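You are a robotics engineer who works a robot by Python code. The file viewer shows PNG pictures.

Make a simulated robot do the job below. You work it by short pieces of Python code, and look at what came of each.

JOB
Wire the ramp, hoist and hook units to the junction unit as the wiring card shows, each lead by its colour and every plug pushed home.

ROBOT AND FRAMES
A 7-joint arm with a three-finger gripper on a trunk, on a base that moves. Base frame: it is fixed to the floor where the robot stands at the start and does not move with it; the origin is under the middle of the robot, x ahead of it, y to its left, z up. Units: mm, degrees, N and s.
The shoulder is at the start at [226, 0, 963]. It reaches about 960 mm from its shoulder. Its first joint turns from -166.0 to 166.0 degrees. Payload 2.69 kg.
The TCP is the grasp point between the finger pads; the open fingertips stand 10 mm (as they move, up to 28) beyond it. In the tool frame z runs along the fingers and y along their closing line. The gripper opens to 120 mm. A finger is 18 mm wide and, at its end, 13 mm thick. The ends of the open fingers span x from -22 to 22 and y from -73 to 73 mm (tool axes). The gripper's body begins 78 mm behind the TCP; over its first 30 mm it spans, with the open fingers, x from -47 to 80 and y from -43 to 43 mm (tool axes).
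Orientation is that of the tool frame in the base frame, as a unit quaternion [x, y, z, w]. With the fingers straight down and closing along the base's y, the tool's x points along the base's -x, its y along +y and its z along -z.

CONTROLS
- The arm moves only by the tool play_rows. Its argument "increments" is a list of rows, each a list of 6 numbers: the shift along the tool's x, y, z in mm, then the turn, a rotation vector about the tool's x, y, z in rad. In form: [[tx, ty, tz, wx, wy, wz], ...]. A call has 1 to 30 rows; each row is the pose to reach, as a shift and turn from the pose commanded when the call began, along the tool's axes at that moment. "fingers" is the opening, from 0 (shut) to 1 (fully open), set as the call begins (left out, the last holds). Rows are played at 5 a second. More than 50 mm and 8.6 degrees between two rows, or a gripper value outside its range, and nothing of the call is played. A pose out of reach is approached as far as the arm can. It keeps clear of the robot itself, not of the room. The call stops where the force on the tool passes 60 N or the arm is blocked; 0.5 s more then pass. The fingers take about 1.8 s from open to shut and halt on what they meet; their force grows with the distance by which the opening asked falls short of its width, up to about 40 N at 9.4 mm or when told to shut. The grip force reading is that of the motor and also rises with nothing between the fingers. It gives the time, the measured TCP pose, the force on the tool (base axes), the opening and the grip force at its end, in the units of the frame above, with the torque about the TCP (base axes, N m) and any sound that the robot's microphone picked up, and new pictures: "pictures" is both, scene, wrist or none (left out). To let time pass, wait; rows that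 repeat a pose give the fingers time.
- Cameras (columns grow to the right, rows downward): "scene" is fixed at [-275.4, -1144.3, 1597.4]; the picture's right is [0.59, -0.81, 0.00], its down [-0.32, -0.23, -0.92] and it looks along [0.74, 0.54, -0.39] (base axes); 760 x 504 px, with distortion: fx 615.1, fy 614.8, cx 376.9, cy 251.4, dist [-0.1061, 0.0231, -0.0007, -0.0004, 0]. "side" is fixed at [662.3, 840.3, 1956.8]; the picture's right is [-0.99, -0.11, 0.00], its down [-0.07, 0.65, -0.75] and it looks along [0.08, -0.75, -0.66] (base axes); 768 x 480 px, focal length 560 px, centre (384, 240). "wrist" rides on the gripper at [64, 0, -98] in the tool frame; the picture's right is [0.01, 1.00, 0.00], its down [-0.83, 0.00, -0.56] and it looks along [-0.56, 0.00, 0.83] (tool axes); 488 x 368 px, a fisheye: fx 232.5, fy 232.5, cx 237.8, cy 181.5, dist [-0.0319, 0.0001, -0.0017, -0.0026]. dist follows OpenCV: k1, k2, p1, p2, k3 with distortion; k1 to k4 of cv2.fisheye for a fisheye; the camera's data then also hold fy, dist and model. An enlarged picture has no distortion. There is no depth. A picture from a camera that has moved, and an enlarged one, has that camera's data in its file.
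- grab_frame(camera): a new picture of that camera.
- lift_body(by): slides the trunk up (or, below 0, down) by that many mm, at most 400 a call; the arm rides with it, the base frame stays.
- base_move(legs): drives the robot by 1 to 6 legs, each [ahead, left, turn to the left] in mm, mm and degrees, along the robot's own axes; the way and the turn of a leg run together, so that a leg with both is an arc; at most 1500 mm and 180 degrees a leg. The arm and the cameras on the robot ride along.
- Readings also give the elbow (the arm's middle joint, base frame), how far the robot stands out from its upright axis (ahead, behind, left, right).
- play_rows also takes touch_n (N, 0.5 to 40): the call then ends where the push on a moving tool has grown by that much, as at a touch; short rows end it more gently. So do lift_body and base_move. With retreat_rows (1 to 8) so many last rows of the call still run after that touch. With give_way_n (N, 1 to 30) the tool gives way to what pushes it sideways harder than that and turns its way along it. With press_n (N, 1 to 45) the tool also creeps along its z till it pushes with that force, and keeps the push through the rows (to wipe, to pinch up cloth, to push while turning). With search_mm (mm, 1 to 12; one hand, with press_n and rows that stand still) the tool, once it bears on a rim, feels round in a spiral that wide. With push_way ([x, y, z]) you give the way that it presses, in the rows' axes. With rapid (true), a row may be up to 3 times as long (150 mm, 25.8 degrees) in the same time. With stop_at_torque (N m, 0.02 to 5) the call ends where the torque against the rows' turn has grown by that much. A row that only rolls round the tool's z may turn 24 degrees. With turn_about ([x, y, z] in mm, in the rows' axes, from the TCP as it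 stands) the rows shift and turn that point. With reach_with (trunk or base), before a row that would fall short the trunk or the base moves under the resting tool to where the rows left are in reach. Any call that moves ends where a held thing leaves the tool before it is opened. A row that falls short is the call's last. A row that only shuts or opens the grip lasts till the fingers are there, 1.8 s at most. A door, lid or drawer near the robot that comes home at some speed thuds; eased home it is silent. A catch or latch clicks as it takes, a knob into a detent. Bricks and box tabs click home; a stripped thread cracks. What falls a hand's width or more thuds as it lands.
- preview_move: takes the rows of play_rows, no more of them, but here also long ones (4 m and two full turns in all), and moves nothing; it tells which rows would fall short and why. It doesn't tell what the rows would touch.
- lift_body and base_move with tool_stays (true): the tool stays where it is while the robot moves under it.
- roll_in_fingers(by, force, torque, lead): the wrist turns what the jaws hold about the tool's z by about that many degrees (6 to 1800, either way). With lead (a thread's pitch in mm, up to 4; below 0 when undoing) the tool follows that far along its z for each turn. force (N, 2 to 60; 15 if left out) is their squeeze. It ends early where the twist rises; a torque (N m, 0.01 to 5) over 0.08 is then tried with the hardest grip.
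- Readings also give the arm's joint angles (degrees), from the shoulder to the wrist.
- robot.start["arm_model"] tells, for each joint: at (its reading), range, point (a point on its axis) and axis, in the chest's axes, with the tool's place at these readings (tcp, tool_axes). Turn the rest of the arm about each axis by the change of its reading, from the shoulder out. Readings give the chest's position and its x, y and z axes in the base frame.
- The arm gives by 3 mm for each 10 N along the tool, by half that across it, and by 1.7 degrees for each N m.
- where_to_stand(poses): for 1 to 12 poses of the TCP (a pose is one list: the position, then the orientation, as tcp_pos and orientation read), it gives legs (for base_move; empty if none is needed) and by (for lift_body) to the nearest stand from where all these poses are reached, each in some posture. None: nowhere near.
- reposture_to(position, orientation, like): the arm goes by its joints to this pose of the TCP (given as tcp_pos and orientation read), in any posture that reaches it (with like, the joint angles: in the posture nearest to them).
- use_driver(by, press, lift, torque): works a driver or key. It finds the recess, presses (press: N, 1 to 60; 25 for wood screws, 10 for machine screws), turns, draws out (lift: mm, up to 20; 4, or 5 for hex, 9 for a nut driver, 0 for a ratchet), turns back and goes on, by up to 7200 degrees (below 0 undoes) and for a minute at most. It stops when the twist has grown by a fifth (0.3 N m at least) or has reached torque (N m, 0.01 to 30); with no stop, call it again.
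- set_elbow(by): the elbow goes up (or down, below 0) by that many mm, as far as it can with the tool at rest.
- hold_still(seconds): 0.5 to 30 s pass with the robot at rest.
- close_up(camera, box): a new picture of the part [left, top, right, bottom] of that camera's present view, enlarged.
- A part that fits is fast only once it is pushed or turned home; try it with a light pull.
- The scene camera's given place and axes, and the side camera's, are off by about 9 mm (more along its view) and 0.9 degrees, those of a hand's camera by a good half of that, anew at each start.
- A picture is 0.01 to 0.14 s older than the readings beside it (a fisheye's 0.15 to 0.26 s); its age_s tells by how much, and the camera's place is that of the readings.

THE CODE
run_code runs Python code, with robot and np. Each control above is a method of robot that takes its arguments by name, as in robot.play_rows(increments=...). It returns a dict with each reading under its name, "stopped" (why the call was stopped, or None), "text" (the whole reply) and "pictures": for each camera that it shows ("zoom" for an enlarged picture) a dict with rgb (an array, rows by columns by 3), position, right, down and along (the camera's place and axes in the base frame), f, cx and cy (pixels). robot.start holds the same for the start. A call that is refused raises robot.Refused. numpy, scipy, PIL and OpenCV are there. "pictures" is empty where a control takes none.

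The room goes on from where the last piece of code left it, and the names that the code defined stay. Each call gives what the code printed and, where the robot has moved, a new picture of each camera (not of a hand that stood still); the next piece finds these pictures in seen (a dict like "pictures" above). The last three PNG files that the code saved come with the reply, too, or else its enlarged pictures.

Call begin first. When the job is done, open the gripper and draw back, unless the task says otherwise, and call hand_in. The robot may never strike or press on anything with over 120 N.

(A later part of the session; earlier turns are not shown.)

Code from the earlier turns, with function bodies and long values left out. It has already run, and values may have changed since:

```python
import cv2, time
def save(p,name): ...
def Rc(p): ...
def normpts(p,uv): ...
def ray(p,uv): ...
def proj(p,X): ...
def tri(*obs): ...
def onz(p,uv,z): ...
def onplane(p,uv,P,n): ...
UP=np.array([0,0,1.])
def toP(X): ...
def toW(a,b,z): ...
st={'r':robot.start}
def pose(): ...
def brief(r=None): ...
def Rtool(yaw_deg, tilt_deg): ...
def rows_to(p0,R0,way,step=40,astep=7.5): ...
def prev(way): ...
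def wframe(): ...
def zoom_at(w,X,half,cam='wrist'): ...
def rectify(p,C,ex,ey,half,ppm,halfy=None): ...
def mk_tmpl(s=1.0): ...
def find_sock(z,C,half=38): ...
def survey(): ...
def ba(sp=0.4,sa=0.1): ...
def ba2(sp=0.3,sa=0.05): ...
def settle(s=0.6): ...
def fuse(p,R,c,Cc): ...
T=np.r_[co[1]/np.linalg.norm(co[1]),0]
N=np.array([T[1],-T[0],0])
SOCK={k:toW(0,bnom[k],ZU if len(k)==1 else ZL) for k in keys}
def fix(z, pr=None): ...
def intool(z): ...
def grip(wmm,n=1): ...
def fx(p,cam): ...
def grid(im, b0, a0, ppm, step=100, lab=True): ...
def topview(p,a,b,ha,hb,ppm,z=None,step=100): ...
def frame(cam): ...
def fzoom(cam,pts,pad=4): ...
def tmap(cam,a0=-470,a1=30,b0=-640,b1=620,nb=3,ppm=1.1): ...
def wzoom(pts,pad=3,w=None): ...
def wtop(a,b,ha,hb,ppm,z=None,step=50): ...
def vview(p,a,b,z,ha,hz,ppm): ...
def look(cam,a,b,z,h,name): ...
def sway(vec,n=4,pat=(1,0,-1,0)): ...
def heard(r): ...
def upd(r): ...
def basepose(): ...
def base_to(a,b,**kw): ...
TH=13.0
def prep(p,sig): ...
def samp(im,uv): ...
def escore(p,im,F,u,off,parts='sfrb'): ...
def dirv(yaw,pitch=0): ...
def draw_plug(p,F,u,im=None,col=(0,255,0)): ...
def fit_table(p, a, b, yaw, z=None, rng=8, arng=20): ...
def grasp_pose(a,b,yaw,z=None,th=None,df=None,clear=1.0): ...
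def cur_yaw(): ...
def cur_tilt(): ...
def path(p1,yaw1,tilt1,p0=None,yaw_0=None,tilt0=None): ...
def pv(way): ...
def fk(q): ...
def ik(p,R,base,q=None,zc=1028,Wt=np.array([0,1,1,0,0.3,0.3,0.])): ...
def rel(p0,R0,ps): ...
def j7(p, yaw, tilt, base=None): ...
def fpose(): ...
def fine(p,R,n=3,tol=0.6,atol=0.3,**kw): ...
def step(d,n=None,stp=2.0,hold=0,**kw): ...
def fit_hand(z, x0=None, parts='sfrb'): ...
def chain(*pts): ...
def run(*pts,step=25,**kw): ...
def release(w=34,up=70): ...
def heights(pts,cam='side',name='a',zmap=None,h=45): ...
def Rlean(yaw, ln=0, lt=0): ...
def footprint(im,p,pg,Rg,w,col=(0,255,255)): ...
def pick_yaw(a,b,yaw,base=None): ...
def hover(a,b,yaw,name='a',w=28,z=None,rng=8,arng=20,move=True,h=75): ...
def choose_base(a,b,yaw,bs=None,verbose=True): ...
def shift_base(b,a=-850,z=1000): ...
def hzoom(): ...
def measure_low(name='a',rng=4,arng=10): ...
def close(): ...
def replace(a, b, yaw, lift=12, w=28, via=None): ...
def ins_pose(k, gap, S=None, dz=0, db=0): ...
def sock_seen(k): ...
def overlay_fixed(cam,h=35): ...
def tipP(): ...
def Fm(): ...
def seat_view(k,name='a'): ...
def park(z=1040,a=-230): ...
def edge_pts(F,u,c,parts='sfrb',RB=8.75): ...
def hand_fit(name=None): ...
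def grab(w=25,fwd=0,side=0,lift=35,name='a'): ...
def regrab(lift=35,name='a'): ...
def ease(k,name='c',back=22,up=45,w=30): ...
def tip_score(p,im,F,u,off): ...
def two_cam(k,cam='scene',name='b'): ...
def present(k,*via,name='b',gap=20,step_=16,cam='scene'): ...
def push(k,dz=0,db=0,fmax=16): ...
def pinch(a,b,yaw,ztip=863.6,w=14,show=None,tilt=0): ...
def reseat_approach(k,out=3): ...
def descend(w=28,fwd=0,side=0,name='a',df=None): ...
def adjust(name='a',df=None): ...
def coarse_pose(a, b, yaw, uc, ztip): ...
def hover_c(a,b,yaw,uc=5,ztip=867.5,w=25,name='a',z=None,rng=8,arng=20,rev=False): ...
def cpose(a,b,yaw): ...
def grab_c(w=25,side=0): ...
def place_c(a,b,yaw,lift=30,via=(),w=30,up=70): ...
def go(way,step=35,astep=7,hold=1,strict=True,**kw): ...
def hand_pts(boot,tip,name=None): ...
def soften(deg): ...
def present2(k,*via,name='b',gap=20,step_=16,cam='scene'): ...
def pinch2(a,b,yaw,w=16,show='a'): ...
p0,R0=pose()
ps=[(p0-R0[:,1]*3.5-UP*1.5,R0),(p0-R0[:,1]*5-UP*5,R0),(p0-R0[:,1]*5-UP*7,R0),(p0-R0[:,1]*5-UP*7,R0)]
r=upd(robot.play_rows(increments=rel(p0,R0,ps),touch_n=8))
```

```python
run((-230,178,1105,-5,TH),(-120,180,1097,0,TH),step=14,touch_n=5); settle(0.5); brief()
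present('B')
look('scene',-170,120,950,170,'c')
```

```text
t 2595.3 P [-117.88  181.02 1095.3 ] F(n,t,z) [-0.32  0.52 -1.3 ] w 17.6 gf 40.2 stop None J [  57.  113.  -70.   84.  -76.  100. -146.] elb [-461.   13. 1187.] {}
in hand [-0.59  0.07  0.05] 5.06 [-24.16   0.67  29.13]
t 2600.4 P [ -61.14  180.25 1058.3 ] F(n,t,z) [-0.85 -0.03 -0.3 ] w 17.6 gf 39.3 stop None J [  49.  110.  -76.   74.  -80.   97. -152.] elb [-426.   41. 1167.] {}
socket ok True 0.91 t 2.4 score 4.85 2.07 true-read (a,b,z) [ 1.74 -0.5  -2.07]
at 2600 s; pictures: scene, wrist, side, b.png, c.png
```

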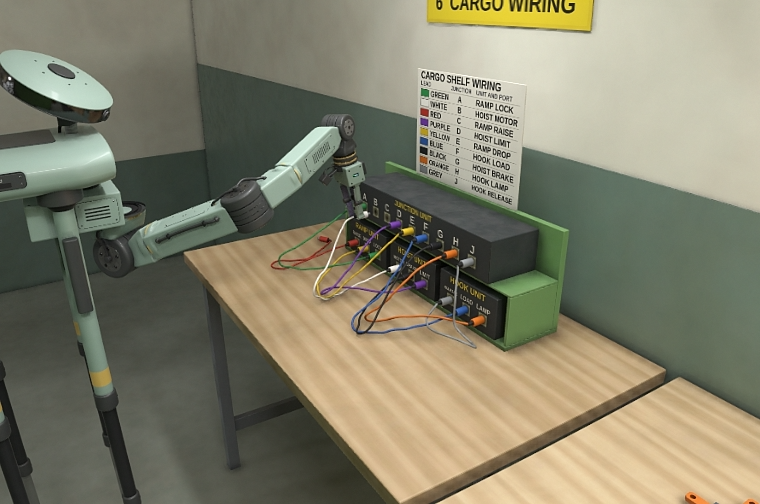

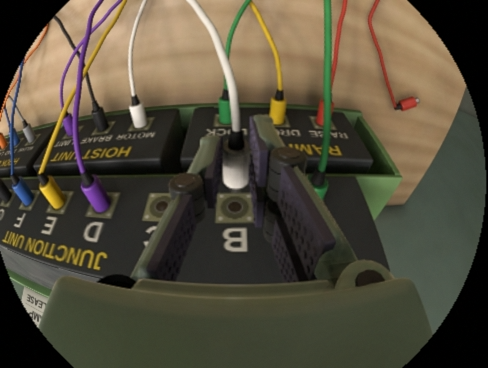

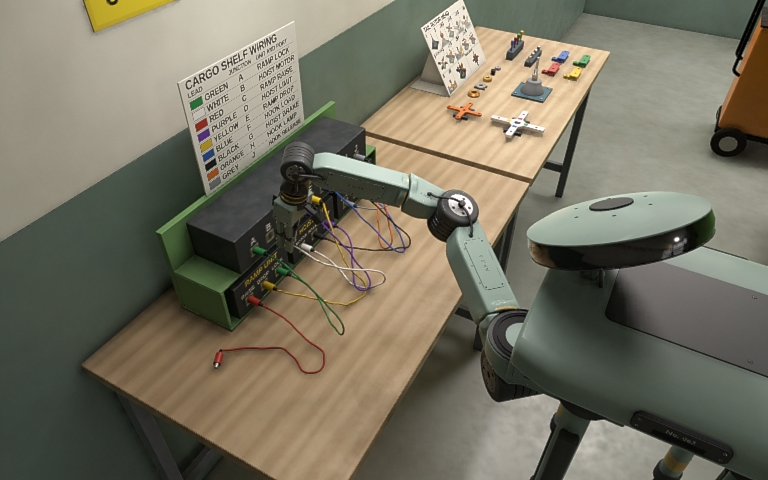

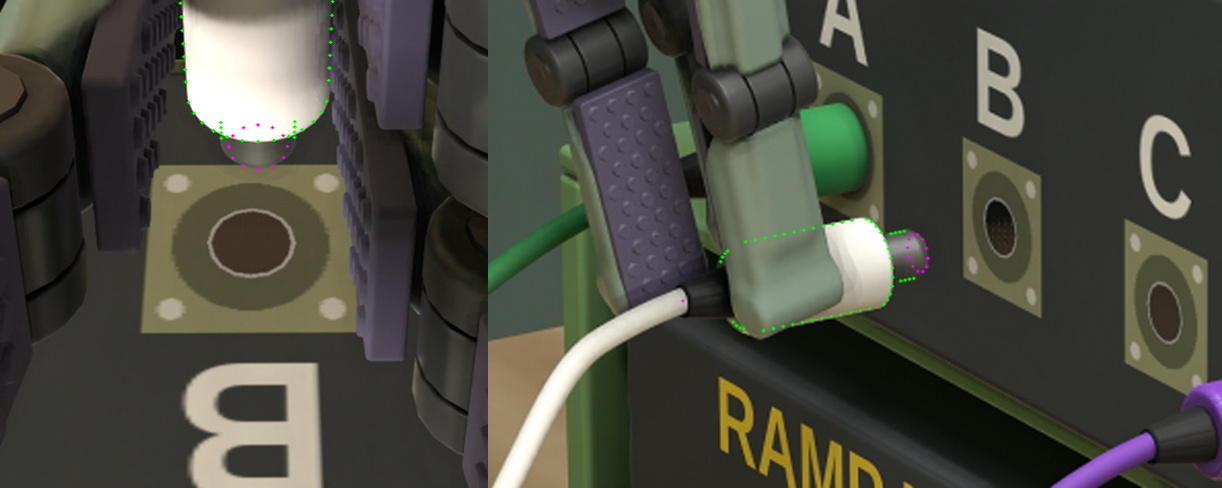

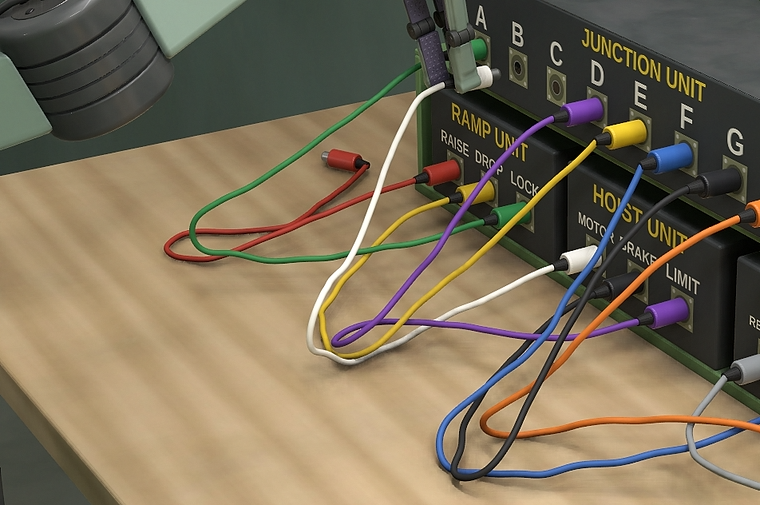

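```python
if push('B',dz=-0.2): ease('B')
```

```text
tip [-5.56  0.66 -0.35]
tip [ 3.04 -0.83 -0.47] [-3.84 -2.31 -0.5 ] False
tip [ 6.09 -0.67  0.31] [-8.04 -2.93 -0.61] False
tip [ 6.44 -0.3  -0.01] [-10.93  -1.65  -1.32] False
tip [ 6.64 -0.47 -0.33] [-13.44  -1.69  -1.06] False
   >> heard: snap
tip [ 9.85 -0.23  0.32] [-10.13  -1.96  -1.  ] False
tip [11.25 -0.65  0.75] [-10.55  -2.05  -0.76] False
tip [11.32 -0.6   0.57] [-16.12  -2.54  -1.26] False
snap True
pull [9.34 0.07 2.37] [ 4.38 -2.39 -1.71]
t 2626.1 P [ -92.68  180.56 1135.3 ] F(n,t,z) [0.02 0.22 0.2 ] w 30.6 gf 0.1 stop None J [  50.  116.  -71.   72.  -76.  103. -152.] elb [-444.   44. 1204.] {}
at 2626 s; pictures: scene, wrist, side, c.png
```

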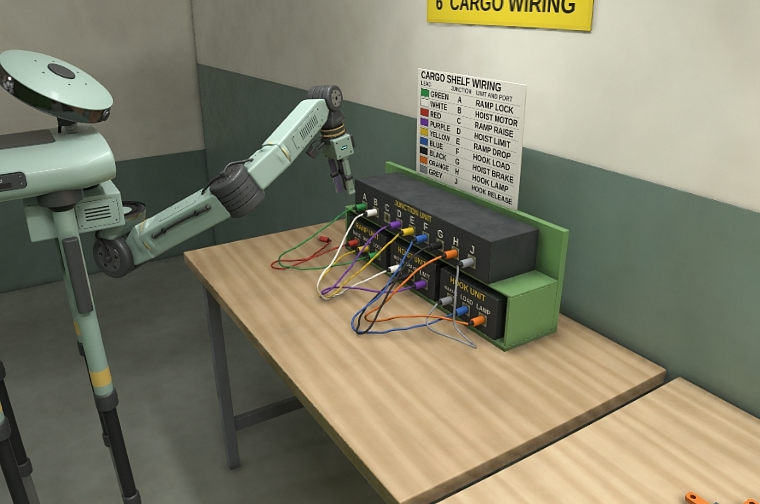

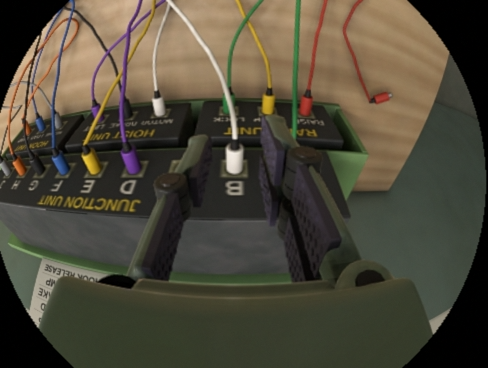

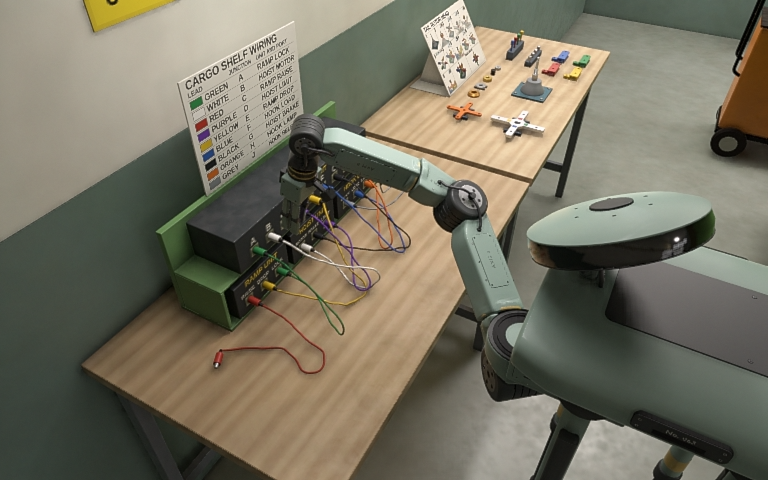

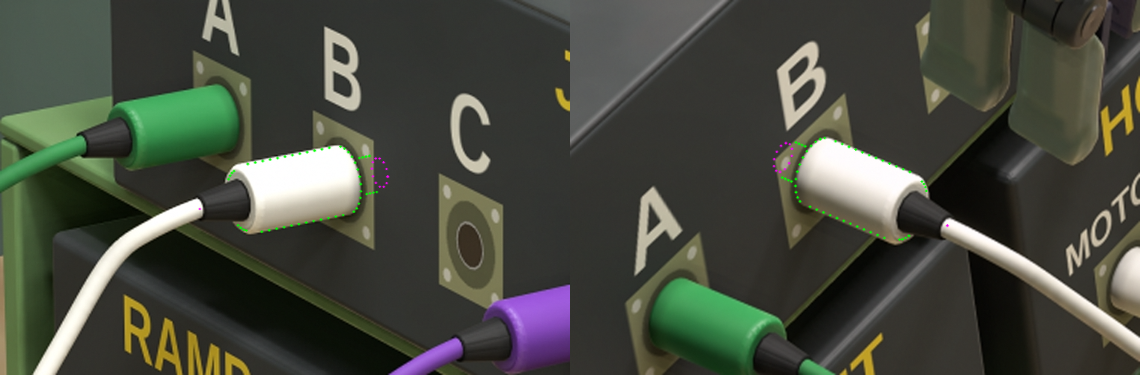

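```python
run((-170,260,1135,0,TH),(-130,450,1080,-50,5),(-40,455,1010,-65,0))
hover_c(-24,450,115,uc=5,ztip=864.3,w=25,rev=True,rng=14)
```

```text
plug [ -28.94  452.11 -242.48] 4.65
t 2633.2 P [-25.07 456.58 965.7 ] F(n,t,z) [-0.35  0.07  0.1 ] w 46.5 gf 0.0 stop None J [  8. 107. -95.  46. -74.  98. -76.] elb [-325.  261. 1140.] {}
at 2633 s; pictures: scene, wrist, side, a.png
```

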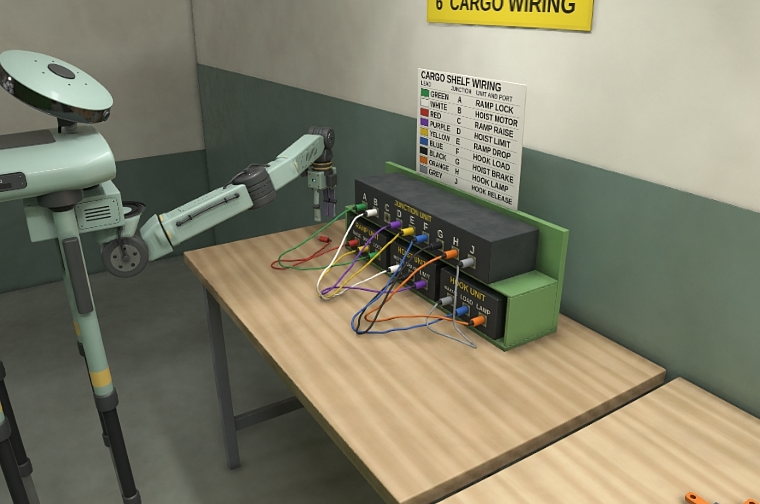

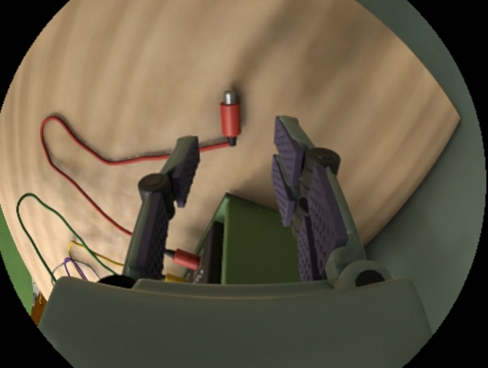

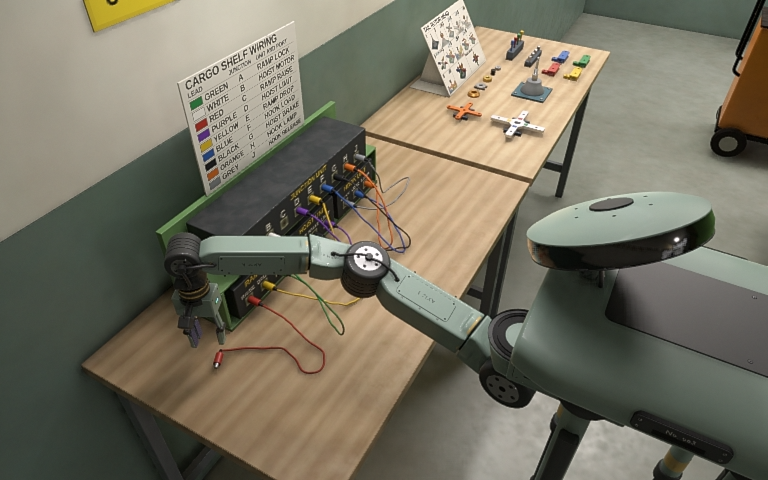

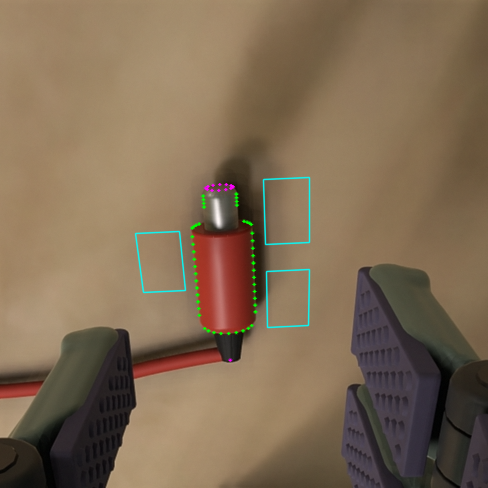

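```python
grab_c(25)
place_c(-25,490,-337,lift=12)
run((-70,480,1020,-70,5),(-110,470,1040,0,TH)); base_to(-830,230,tool_stays=True); settle(0.5); brief()
grip(100); settle(0.5); save(wtop(-50,470,90,90,4,step=20),'a.png')
```

```text
closed 17.4 39.6
base [-829.8  231.7    0. ] None
t 2660.9 P [-107.58  469.81 1038.4 ] F(n,t,z) [-0.05 -0.13  0.8 ] w 30.4 gf 0.0 stop None J [  22.  114.  -78.   91.  -78.   96. -108.] elb [-285.  139. 1189.] {}
at 2663 s; pictures: scene, wrist, side, a.png
```

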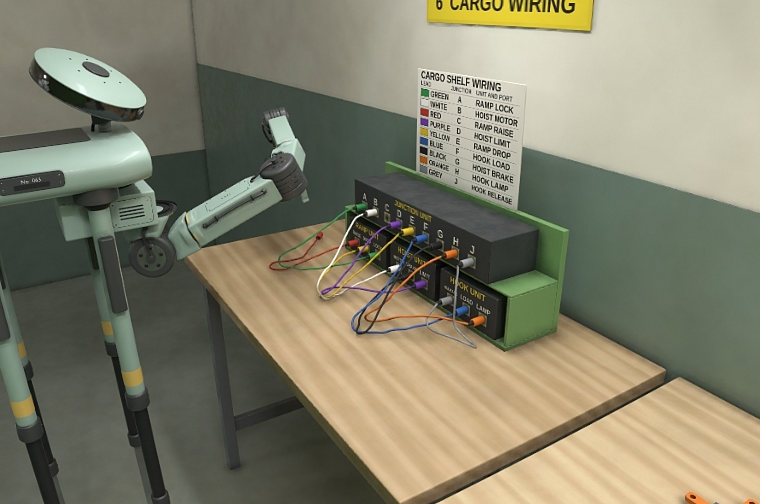

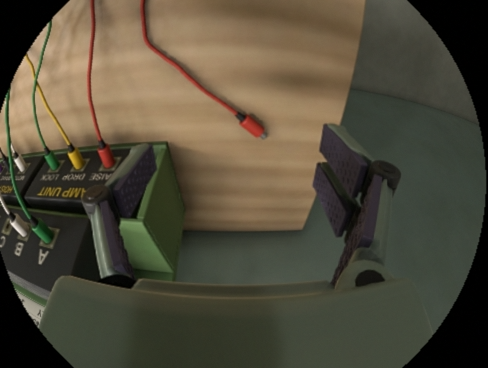

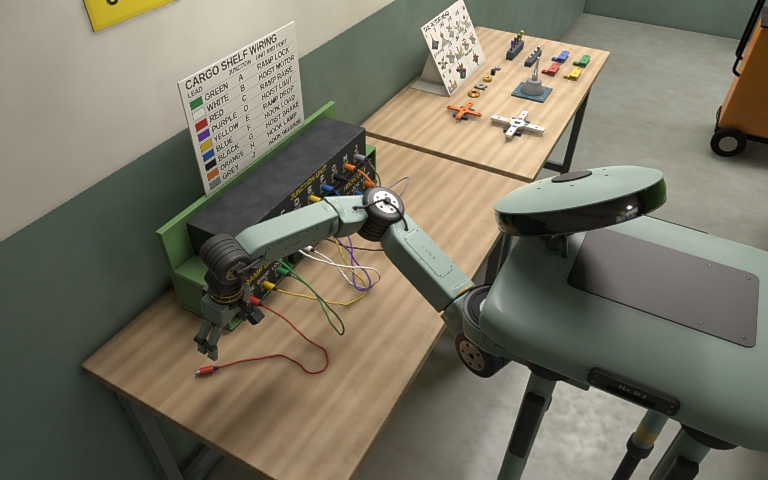

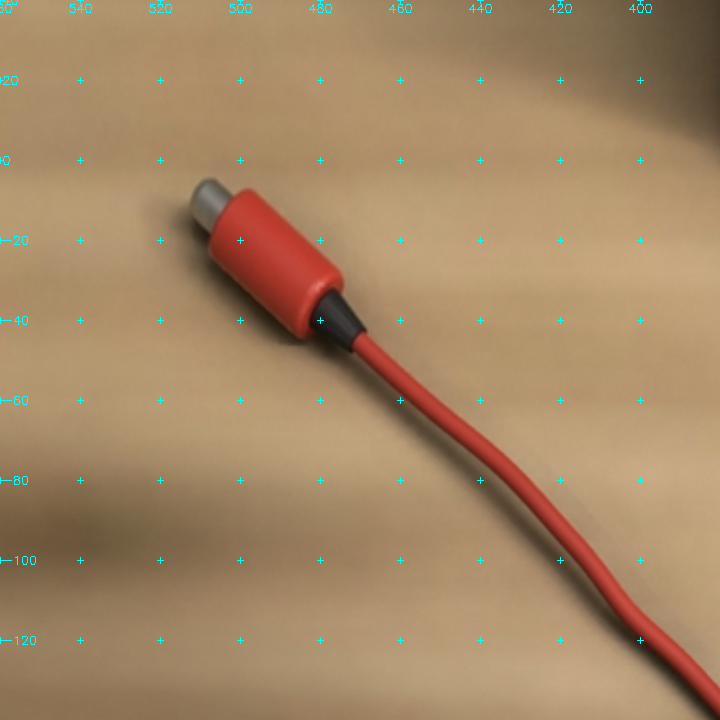

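```python
pg,Rg=grasp_pose(-27,491,46)
for base in [(-830,230),(-800,230),(-790,170),(-780,120),(-780,250)]:
    q,e,el=j7(pg,46,TH,base); print(base,np.round(q),round(e),np.round(el))
print([l for l in st['r']['text'].split('\n') if 'stands' in l])
```

```text
(-830, 230) [  20.   91.  -77.   85.  -94.   90. -162.] 0 [-254.  139. 1043.]
(-800, 230) [  22.   92.  -78.   92.  -93.   90. -157.] 0 [-229.  125. 1046.]
(-790, 170) [  14.   92.  -78.   87.  -95.   91. -153.] 0 [-207.  115. 1045.]
(-780, 120) [   7.   92.  -78.   83.  -96.   91. -151.] 0 [-193.  110. 1045.]
(-780, 250) [  27.   92.  -78.   98.  -92.   90. -155.] 0 [-218.  119. 1049.]
['stands out: [747.0, 306.0, 312.0, 306.0]']
at 2663 s; pictures: none, as the robot has not moved
```

```python
hover(-27,491,46,w=25)
```

```text
plug [-28.59 488.84  47.73] 5.16
t 2667.0 P [-38.04 480.21 967.9 ] F(n,t,z) [-0.25  0.87 -0.4 ] w 45.9 gf 0.1 stop None J [  20.  102.  -80.   82.  -84.   89. -162.] elb [-264.  143. 1119.] {}
at 2667 s; pictures: scene, wrist, side, a.png
```

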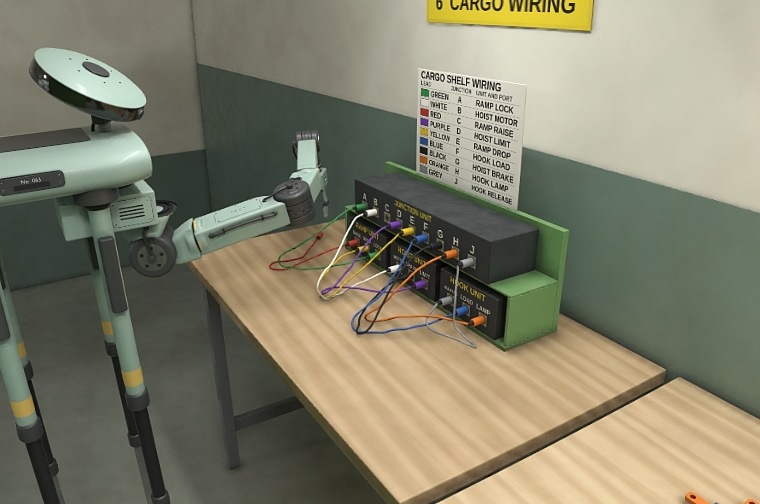

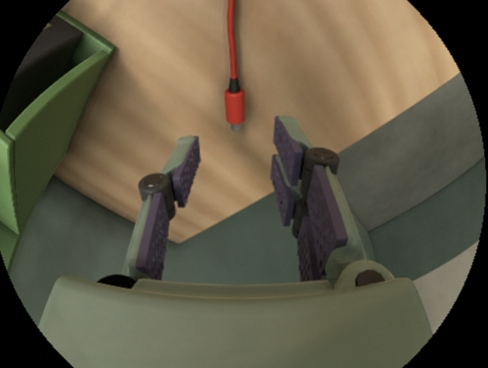

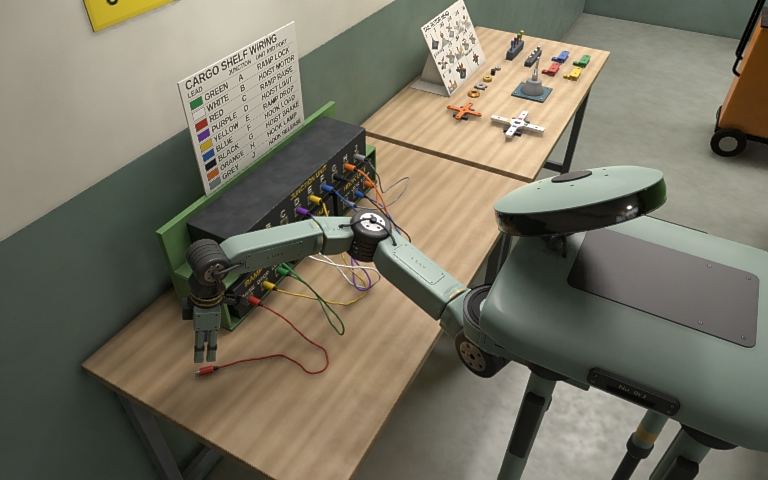

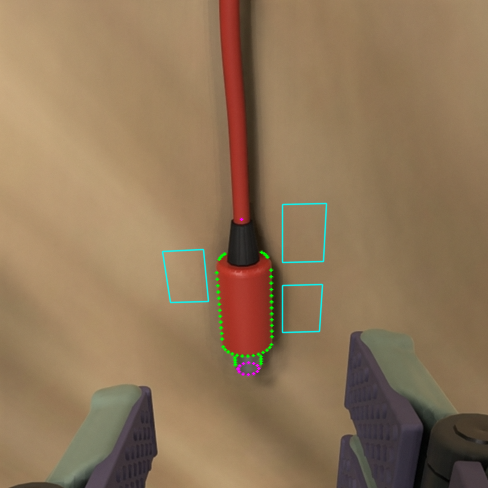

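```python
grab(25,lift=50)
run((-110,450,1020,20,TH),step=14,touch_n=5); base_to(-875,230,tool_stays=True)
run((-220,350,1105,0,TH),(-230,200,1125,0,TH),(-135,120,1110,0,TH),step=14,touch_n=5); settle(0.7); brief()
look('side',-170,220,950,190,'b'); look('scene',-150,200,960,170,'c')
```

```text
table felt 0.8 [ 0.18 -0.15  0.42]
plug [-30.36 487.09  47.85] 4.53 F [-21.12  -0.2   28.06] u [-0.97 -0.    0.22] df 26.9 tcp z 894.2
plug [-30.17 488.35  47.81] 4.46 F [-23.56   0.27  28.33] u [-0.97  0.01  0.22] df 29.3 tcp z 893.9
closed 17.5 39.9
in hand [-0.1   0.54  0.79] 4.29 [-23.46   1.14  28.31]
base [-873.   228.5    0. ] None
t 2711.2 P [-135.36  119.39 1111.2 ] F(n,t,z) [-0.24 -0.21 -0.8 ] w 17.5 gf 39.3 stop None J [  62.  110.  -63.   90.  -76.  105. -145.] elb [-462.  -48. 1177.] {}
at 2711 s; pictures: scene, wrist, side, a.png, b.png, c.png
```

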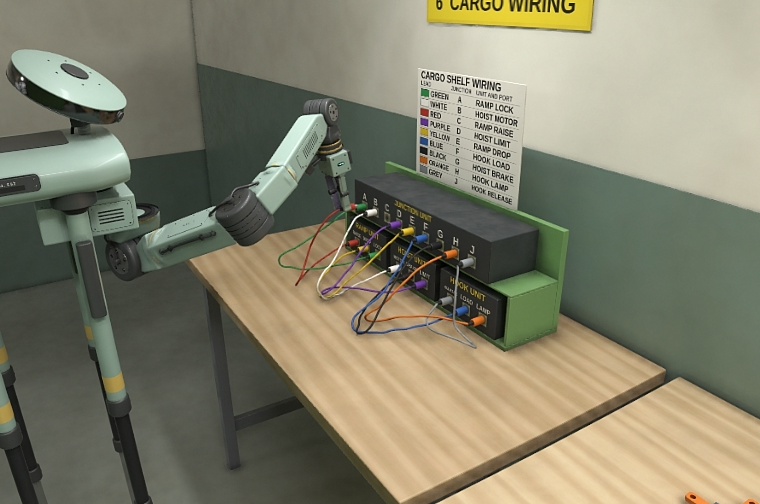

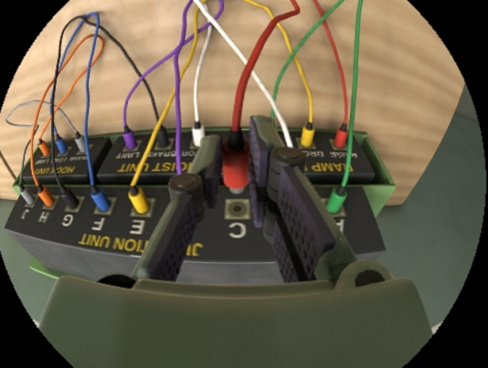

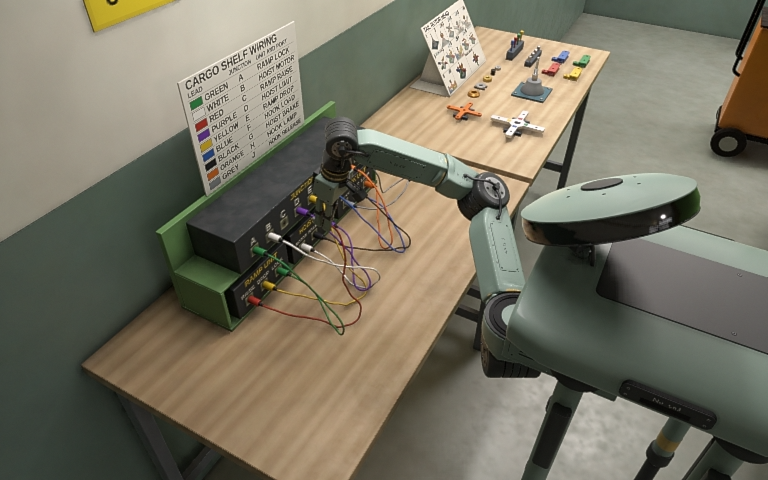

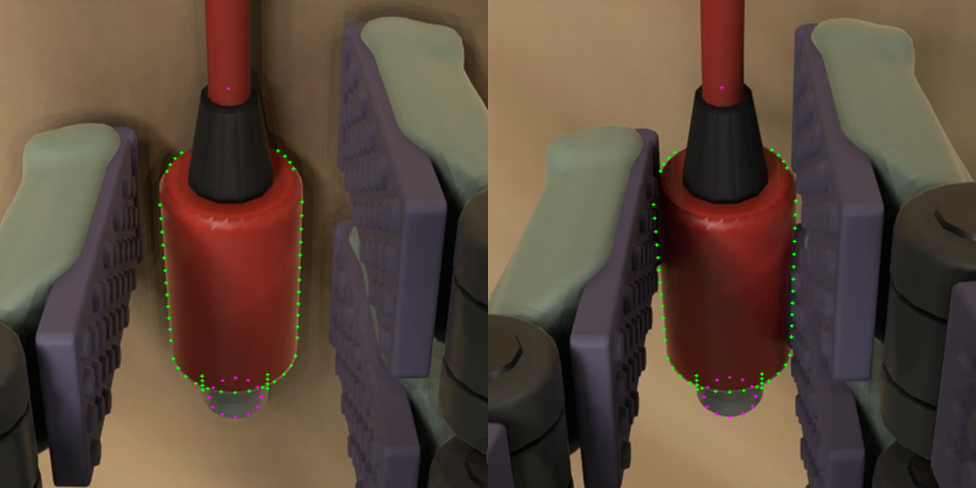

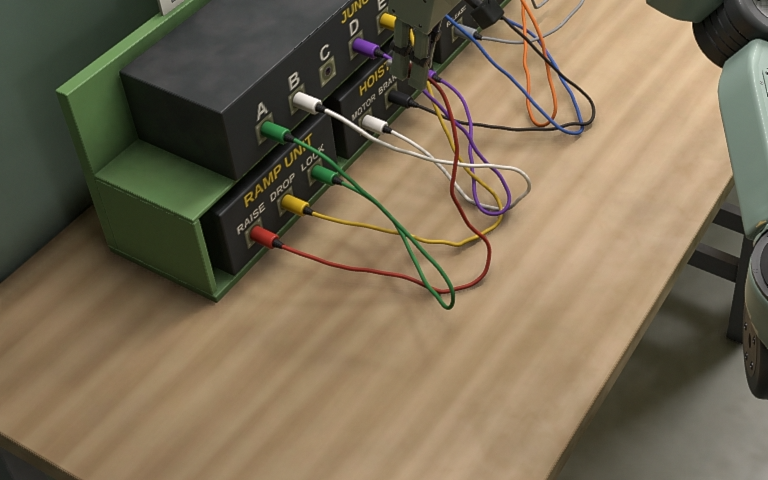

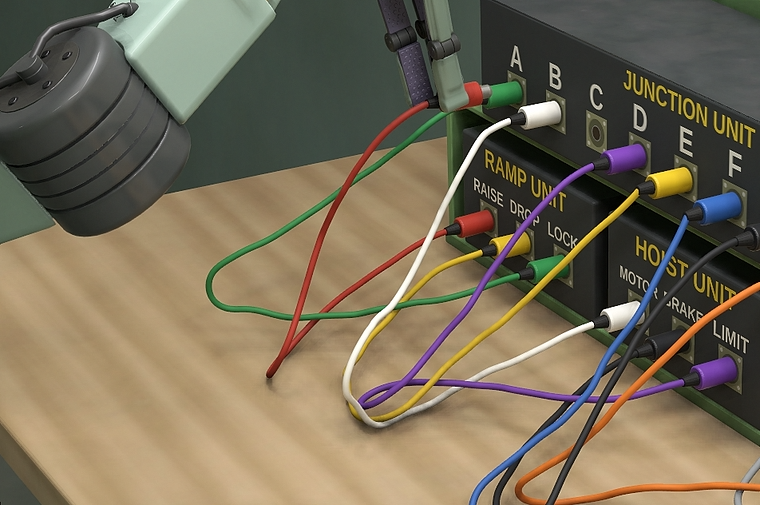

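```python
import inspect
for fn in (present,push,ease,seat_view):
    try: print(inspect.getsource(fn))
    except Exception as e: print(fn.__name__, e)
print(brief() if False else '')
r=present('C')
print(r)
```

```text
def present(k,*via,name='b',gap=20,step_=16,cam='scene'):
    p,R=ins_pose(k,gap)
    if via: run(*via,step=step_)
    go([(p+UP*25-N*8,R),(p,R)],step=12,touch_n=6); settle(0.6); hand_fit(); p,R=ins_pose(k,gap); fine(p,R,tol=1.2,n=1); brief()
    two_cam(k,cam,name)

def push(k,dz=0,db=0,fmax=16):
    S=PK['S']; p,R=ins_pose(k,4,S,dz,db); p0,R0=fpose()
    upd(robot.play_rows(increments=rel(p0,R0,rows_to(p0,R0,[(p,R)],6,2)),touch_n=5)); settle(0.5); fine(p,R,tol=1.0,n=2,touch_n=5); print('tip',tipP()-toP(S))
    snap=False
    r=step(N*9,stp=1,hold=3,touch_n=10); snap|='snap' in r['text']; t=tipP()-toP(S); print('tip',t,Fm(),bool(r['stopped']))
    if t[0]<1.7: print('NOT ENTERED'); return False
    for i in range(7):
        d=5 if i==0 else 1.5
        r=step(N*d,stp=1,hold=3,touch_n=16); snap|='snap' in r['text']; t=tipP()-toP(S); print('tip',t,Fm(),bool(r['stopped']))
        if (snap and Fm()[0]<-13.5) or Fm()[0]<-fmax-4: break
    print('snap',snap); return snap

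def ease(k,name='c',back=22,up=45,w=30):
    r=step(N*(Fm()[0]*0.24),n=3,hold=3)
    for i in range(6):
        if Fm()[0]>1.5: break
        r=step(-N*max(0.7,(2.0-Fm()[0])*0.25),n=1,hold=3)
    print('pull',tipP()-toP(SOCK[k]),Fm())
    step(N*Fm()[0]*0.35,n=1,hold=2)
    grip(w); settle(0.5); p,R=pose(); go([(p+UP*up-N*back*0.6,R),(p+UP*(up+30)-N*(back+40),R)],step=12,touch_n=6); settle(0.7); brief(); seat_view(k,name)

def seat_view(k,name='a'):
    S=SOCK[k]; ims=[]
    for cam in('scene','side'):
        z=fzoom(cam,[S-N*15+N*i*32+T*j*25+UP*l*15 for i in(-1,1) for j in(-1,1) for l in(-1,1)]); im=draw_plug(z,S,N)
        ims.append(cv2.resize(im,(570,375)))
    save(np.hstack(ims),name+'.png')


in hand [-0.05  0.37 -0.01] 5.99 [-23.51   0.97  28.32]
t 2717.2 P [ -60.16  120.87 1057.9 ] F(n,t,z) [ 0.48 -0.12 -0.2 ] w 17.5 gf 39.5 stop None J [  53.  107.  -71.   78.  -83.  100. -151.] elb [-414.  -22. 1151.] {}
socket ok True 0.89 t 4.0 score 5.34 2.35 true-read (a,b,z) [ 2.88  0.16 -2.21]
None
at 2717 s; pictures: scene, wrist, side, b.png
```

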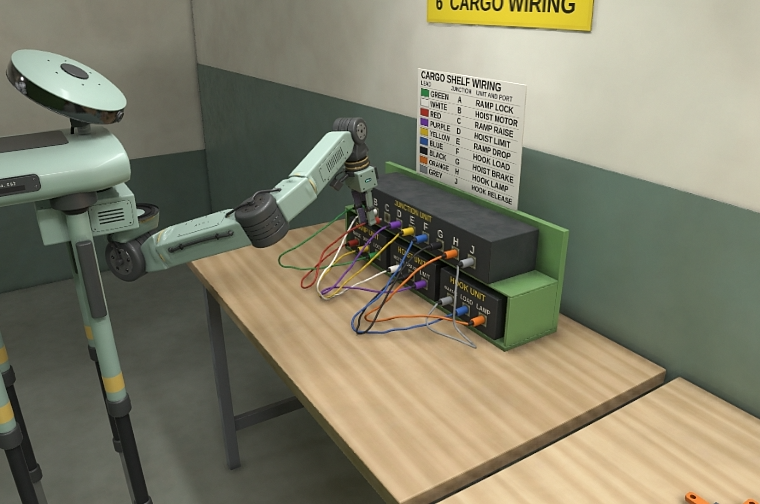

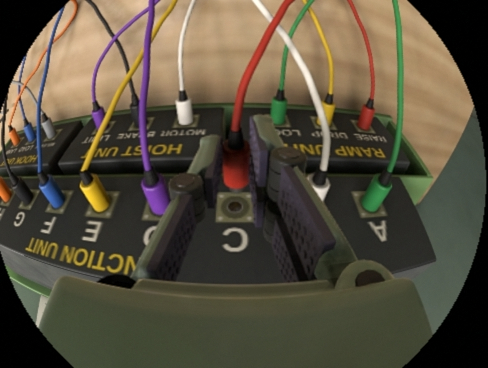

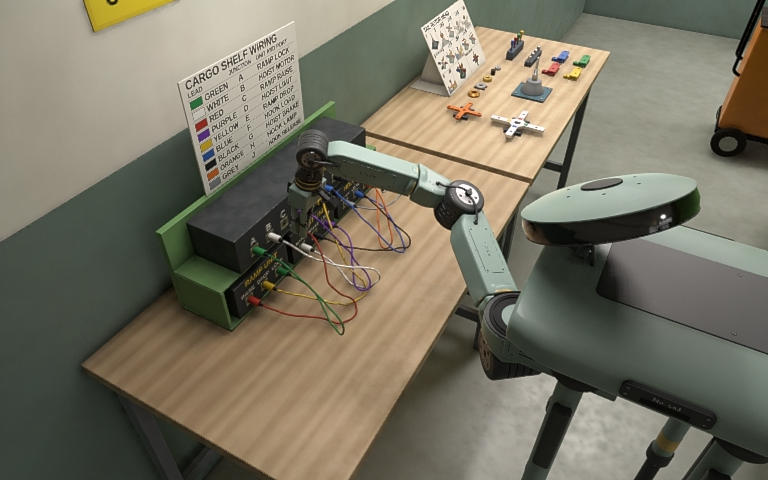

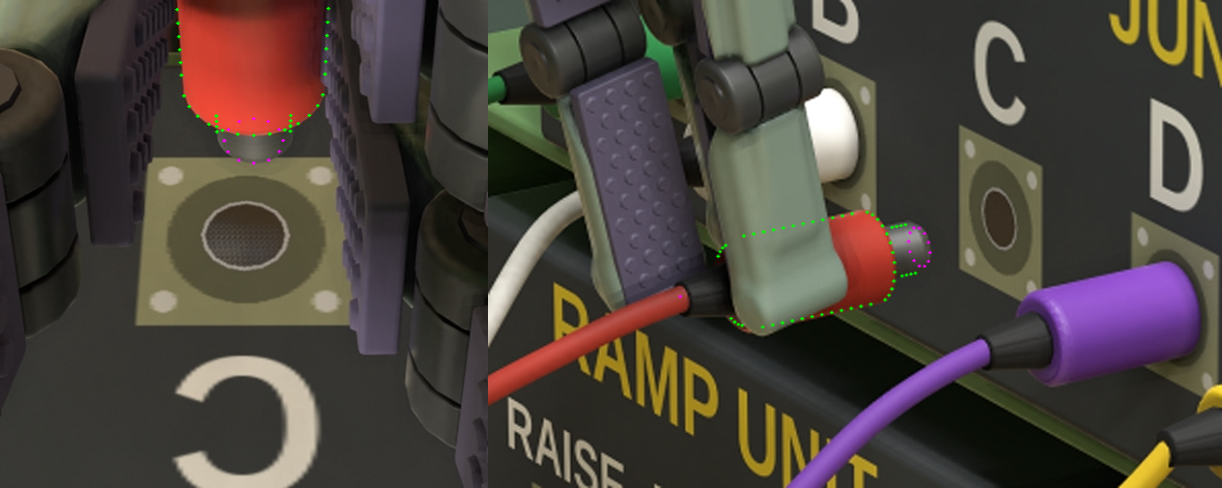

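```python
ok=push('C')
if ok: ease('C')
```

```text
tip [-4.12 -0.17  0.01]
tip [ 3.28 -0.28  0.  ] [-4.28 -1.4  -0.1 ] False
tip [ 6.44 -0.55 -0.03] [-10.53  -1.39  -0.75] False
tip [9.03 0.43 0.16] [-10.35  -0.75  -0.17] False
tip [ 9.8  -0.58 -0.55] [-10.21  -0.06  -0.6 ] False
   >> heard: snap
tip [10.57  0.34 -0.51] [-10.14  -0.91   0.9 ] False
tip [10.89 -0.13  0.02] [-15.01  -0.66   0.45] False
snap True
pull [ 8.35 -0.39  2.52] [ 2.14 -0.97 -0.1 ]
t 2738.6 P [ -93.87  119.63 1135.6 ] F(n,t,z) [ 0.72 -1.22  1.1 ] w 30.4 gf 0.0 stop None J [  54.  113.  -66.   76.  -78.  106. -151.] elb [-433.  -17. 1188.] {}
at 2739 s; pictures: scene, wrist, side, c.png
```

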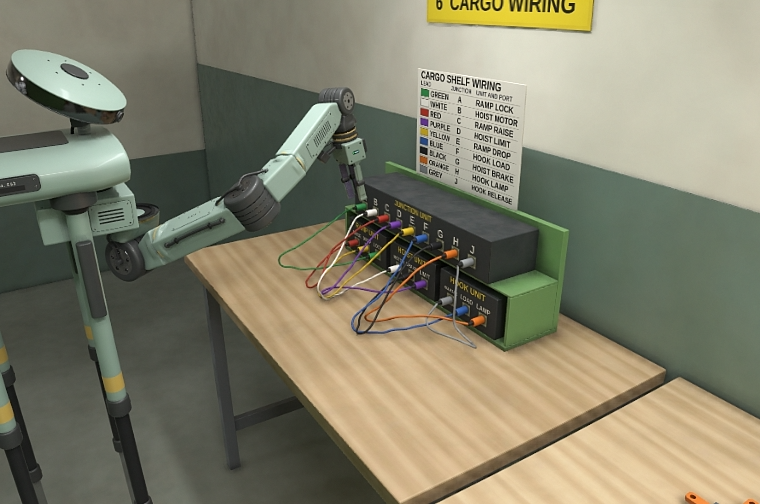

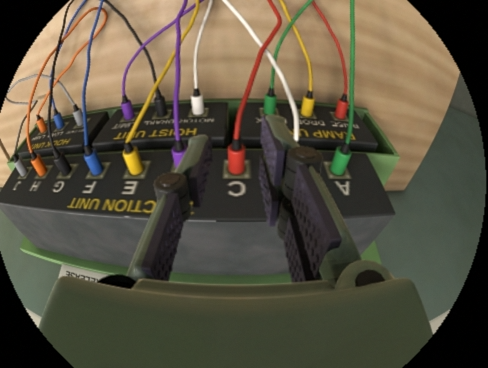

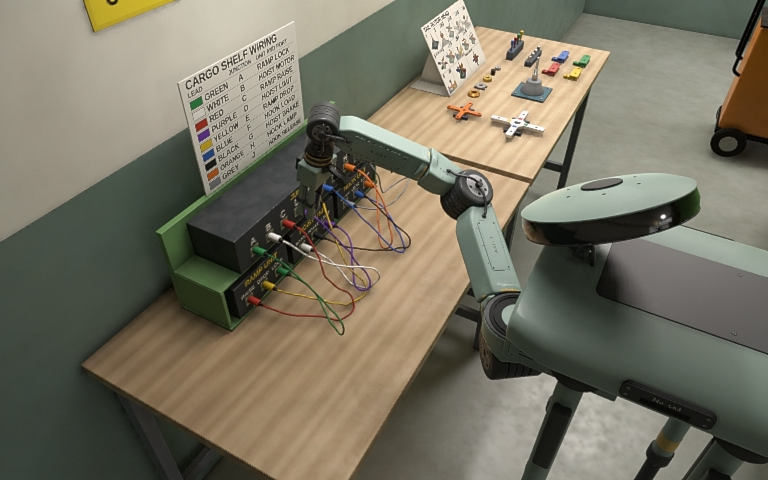

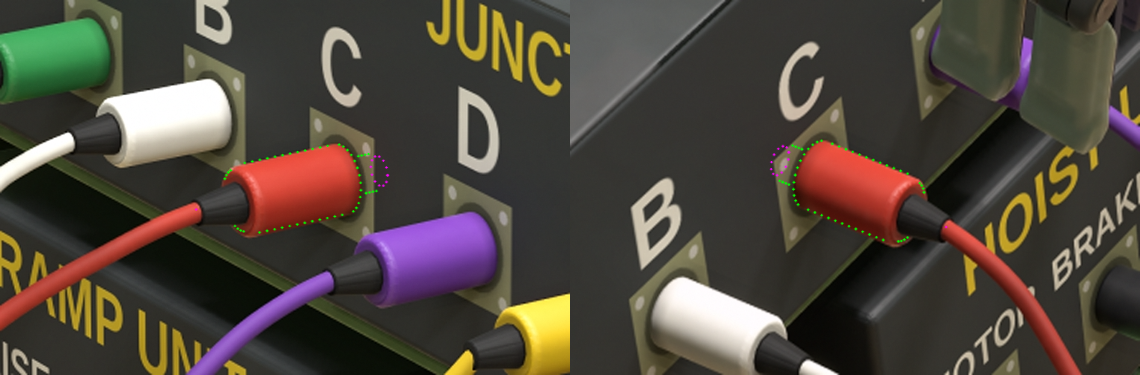

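```python
run((-200,150,1200,0,13),(-330,250,1220,0,13),step=20,touch_n=8)
grip(120); settle(1.0); brief()
print(list(SOCK.keys()))
def seat_tile(k,cam):
    S=SOCK[k]
    z=fzoom(cam,[S-N*15+N*i*32+T*j*25+UP*l*15 for i in(-1,1) for j in(-1,1) for l in(-1,1)]); im=draw_plug(z,S,N)
    im=cv2.resize(np.ascontiguousarray(im),(500,330)); cv2.putText(im,k,(5,25),0,0.9,(255,255,0),2); return im
ups=list('ABCDEFGHJ'); lows=['raise','drop','lock','motor','brake','limit','release','load','lamp']
for nm,ks,cam in(('a',ups,'scene'),('b',ups,'side')):
    t=[seat_tile(k,cam) for k in ks]
    save(np.vstack([np.hstack(t[i*3:i*3+3]) for i in range(3)]),nm+'.png')
```

```text
t 2753.4 P [-330.67  252.07 1219.1 ] F(n,t,z) [-0.36  0.61 -0.3 ] w 119.5 gf 0.0 stop None J [  66.  123.  -40.  106.  -51.  113. -117.] elb [-514.  -27. 1256.] {}
['A', 'B', 'C', 'D', 'E', 'F', 'G', 'H', 'J', 'raise', 'drop', 'lock', 'motor', 'brake', 'limit', 'release', 'load', 'lamp']
at 2753 s; pictures: scene, wrist, side, a.png, b.png
```

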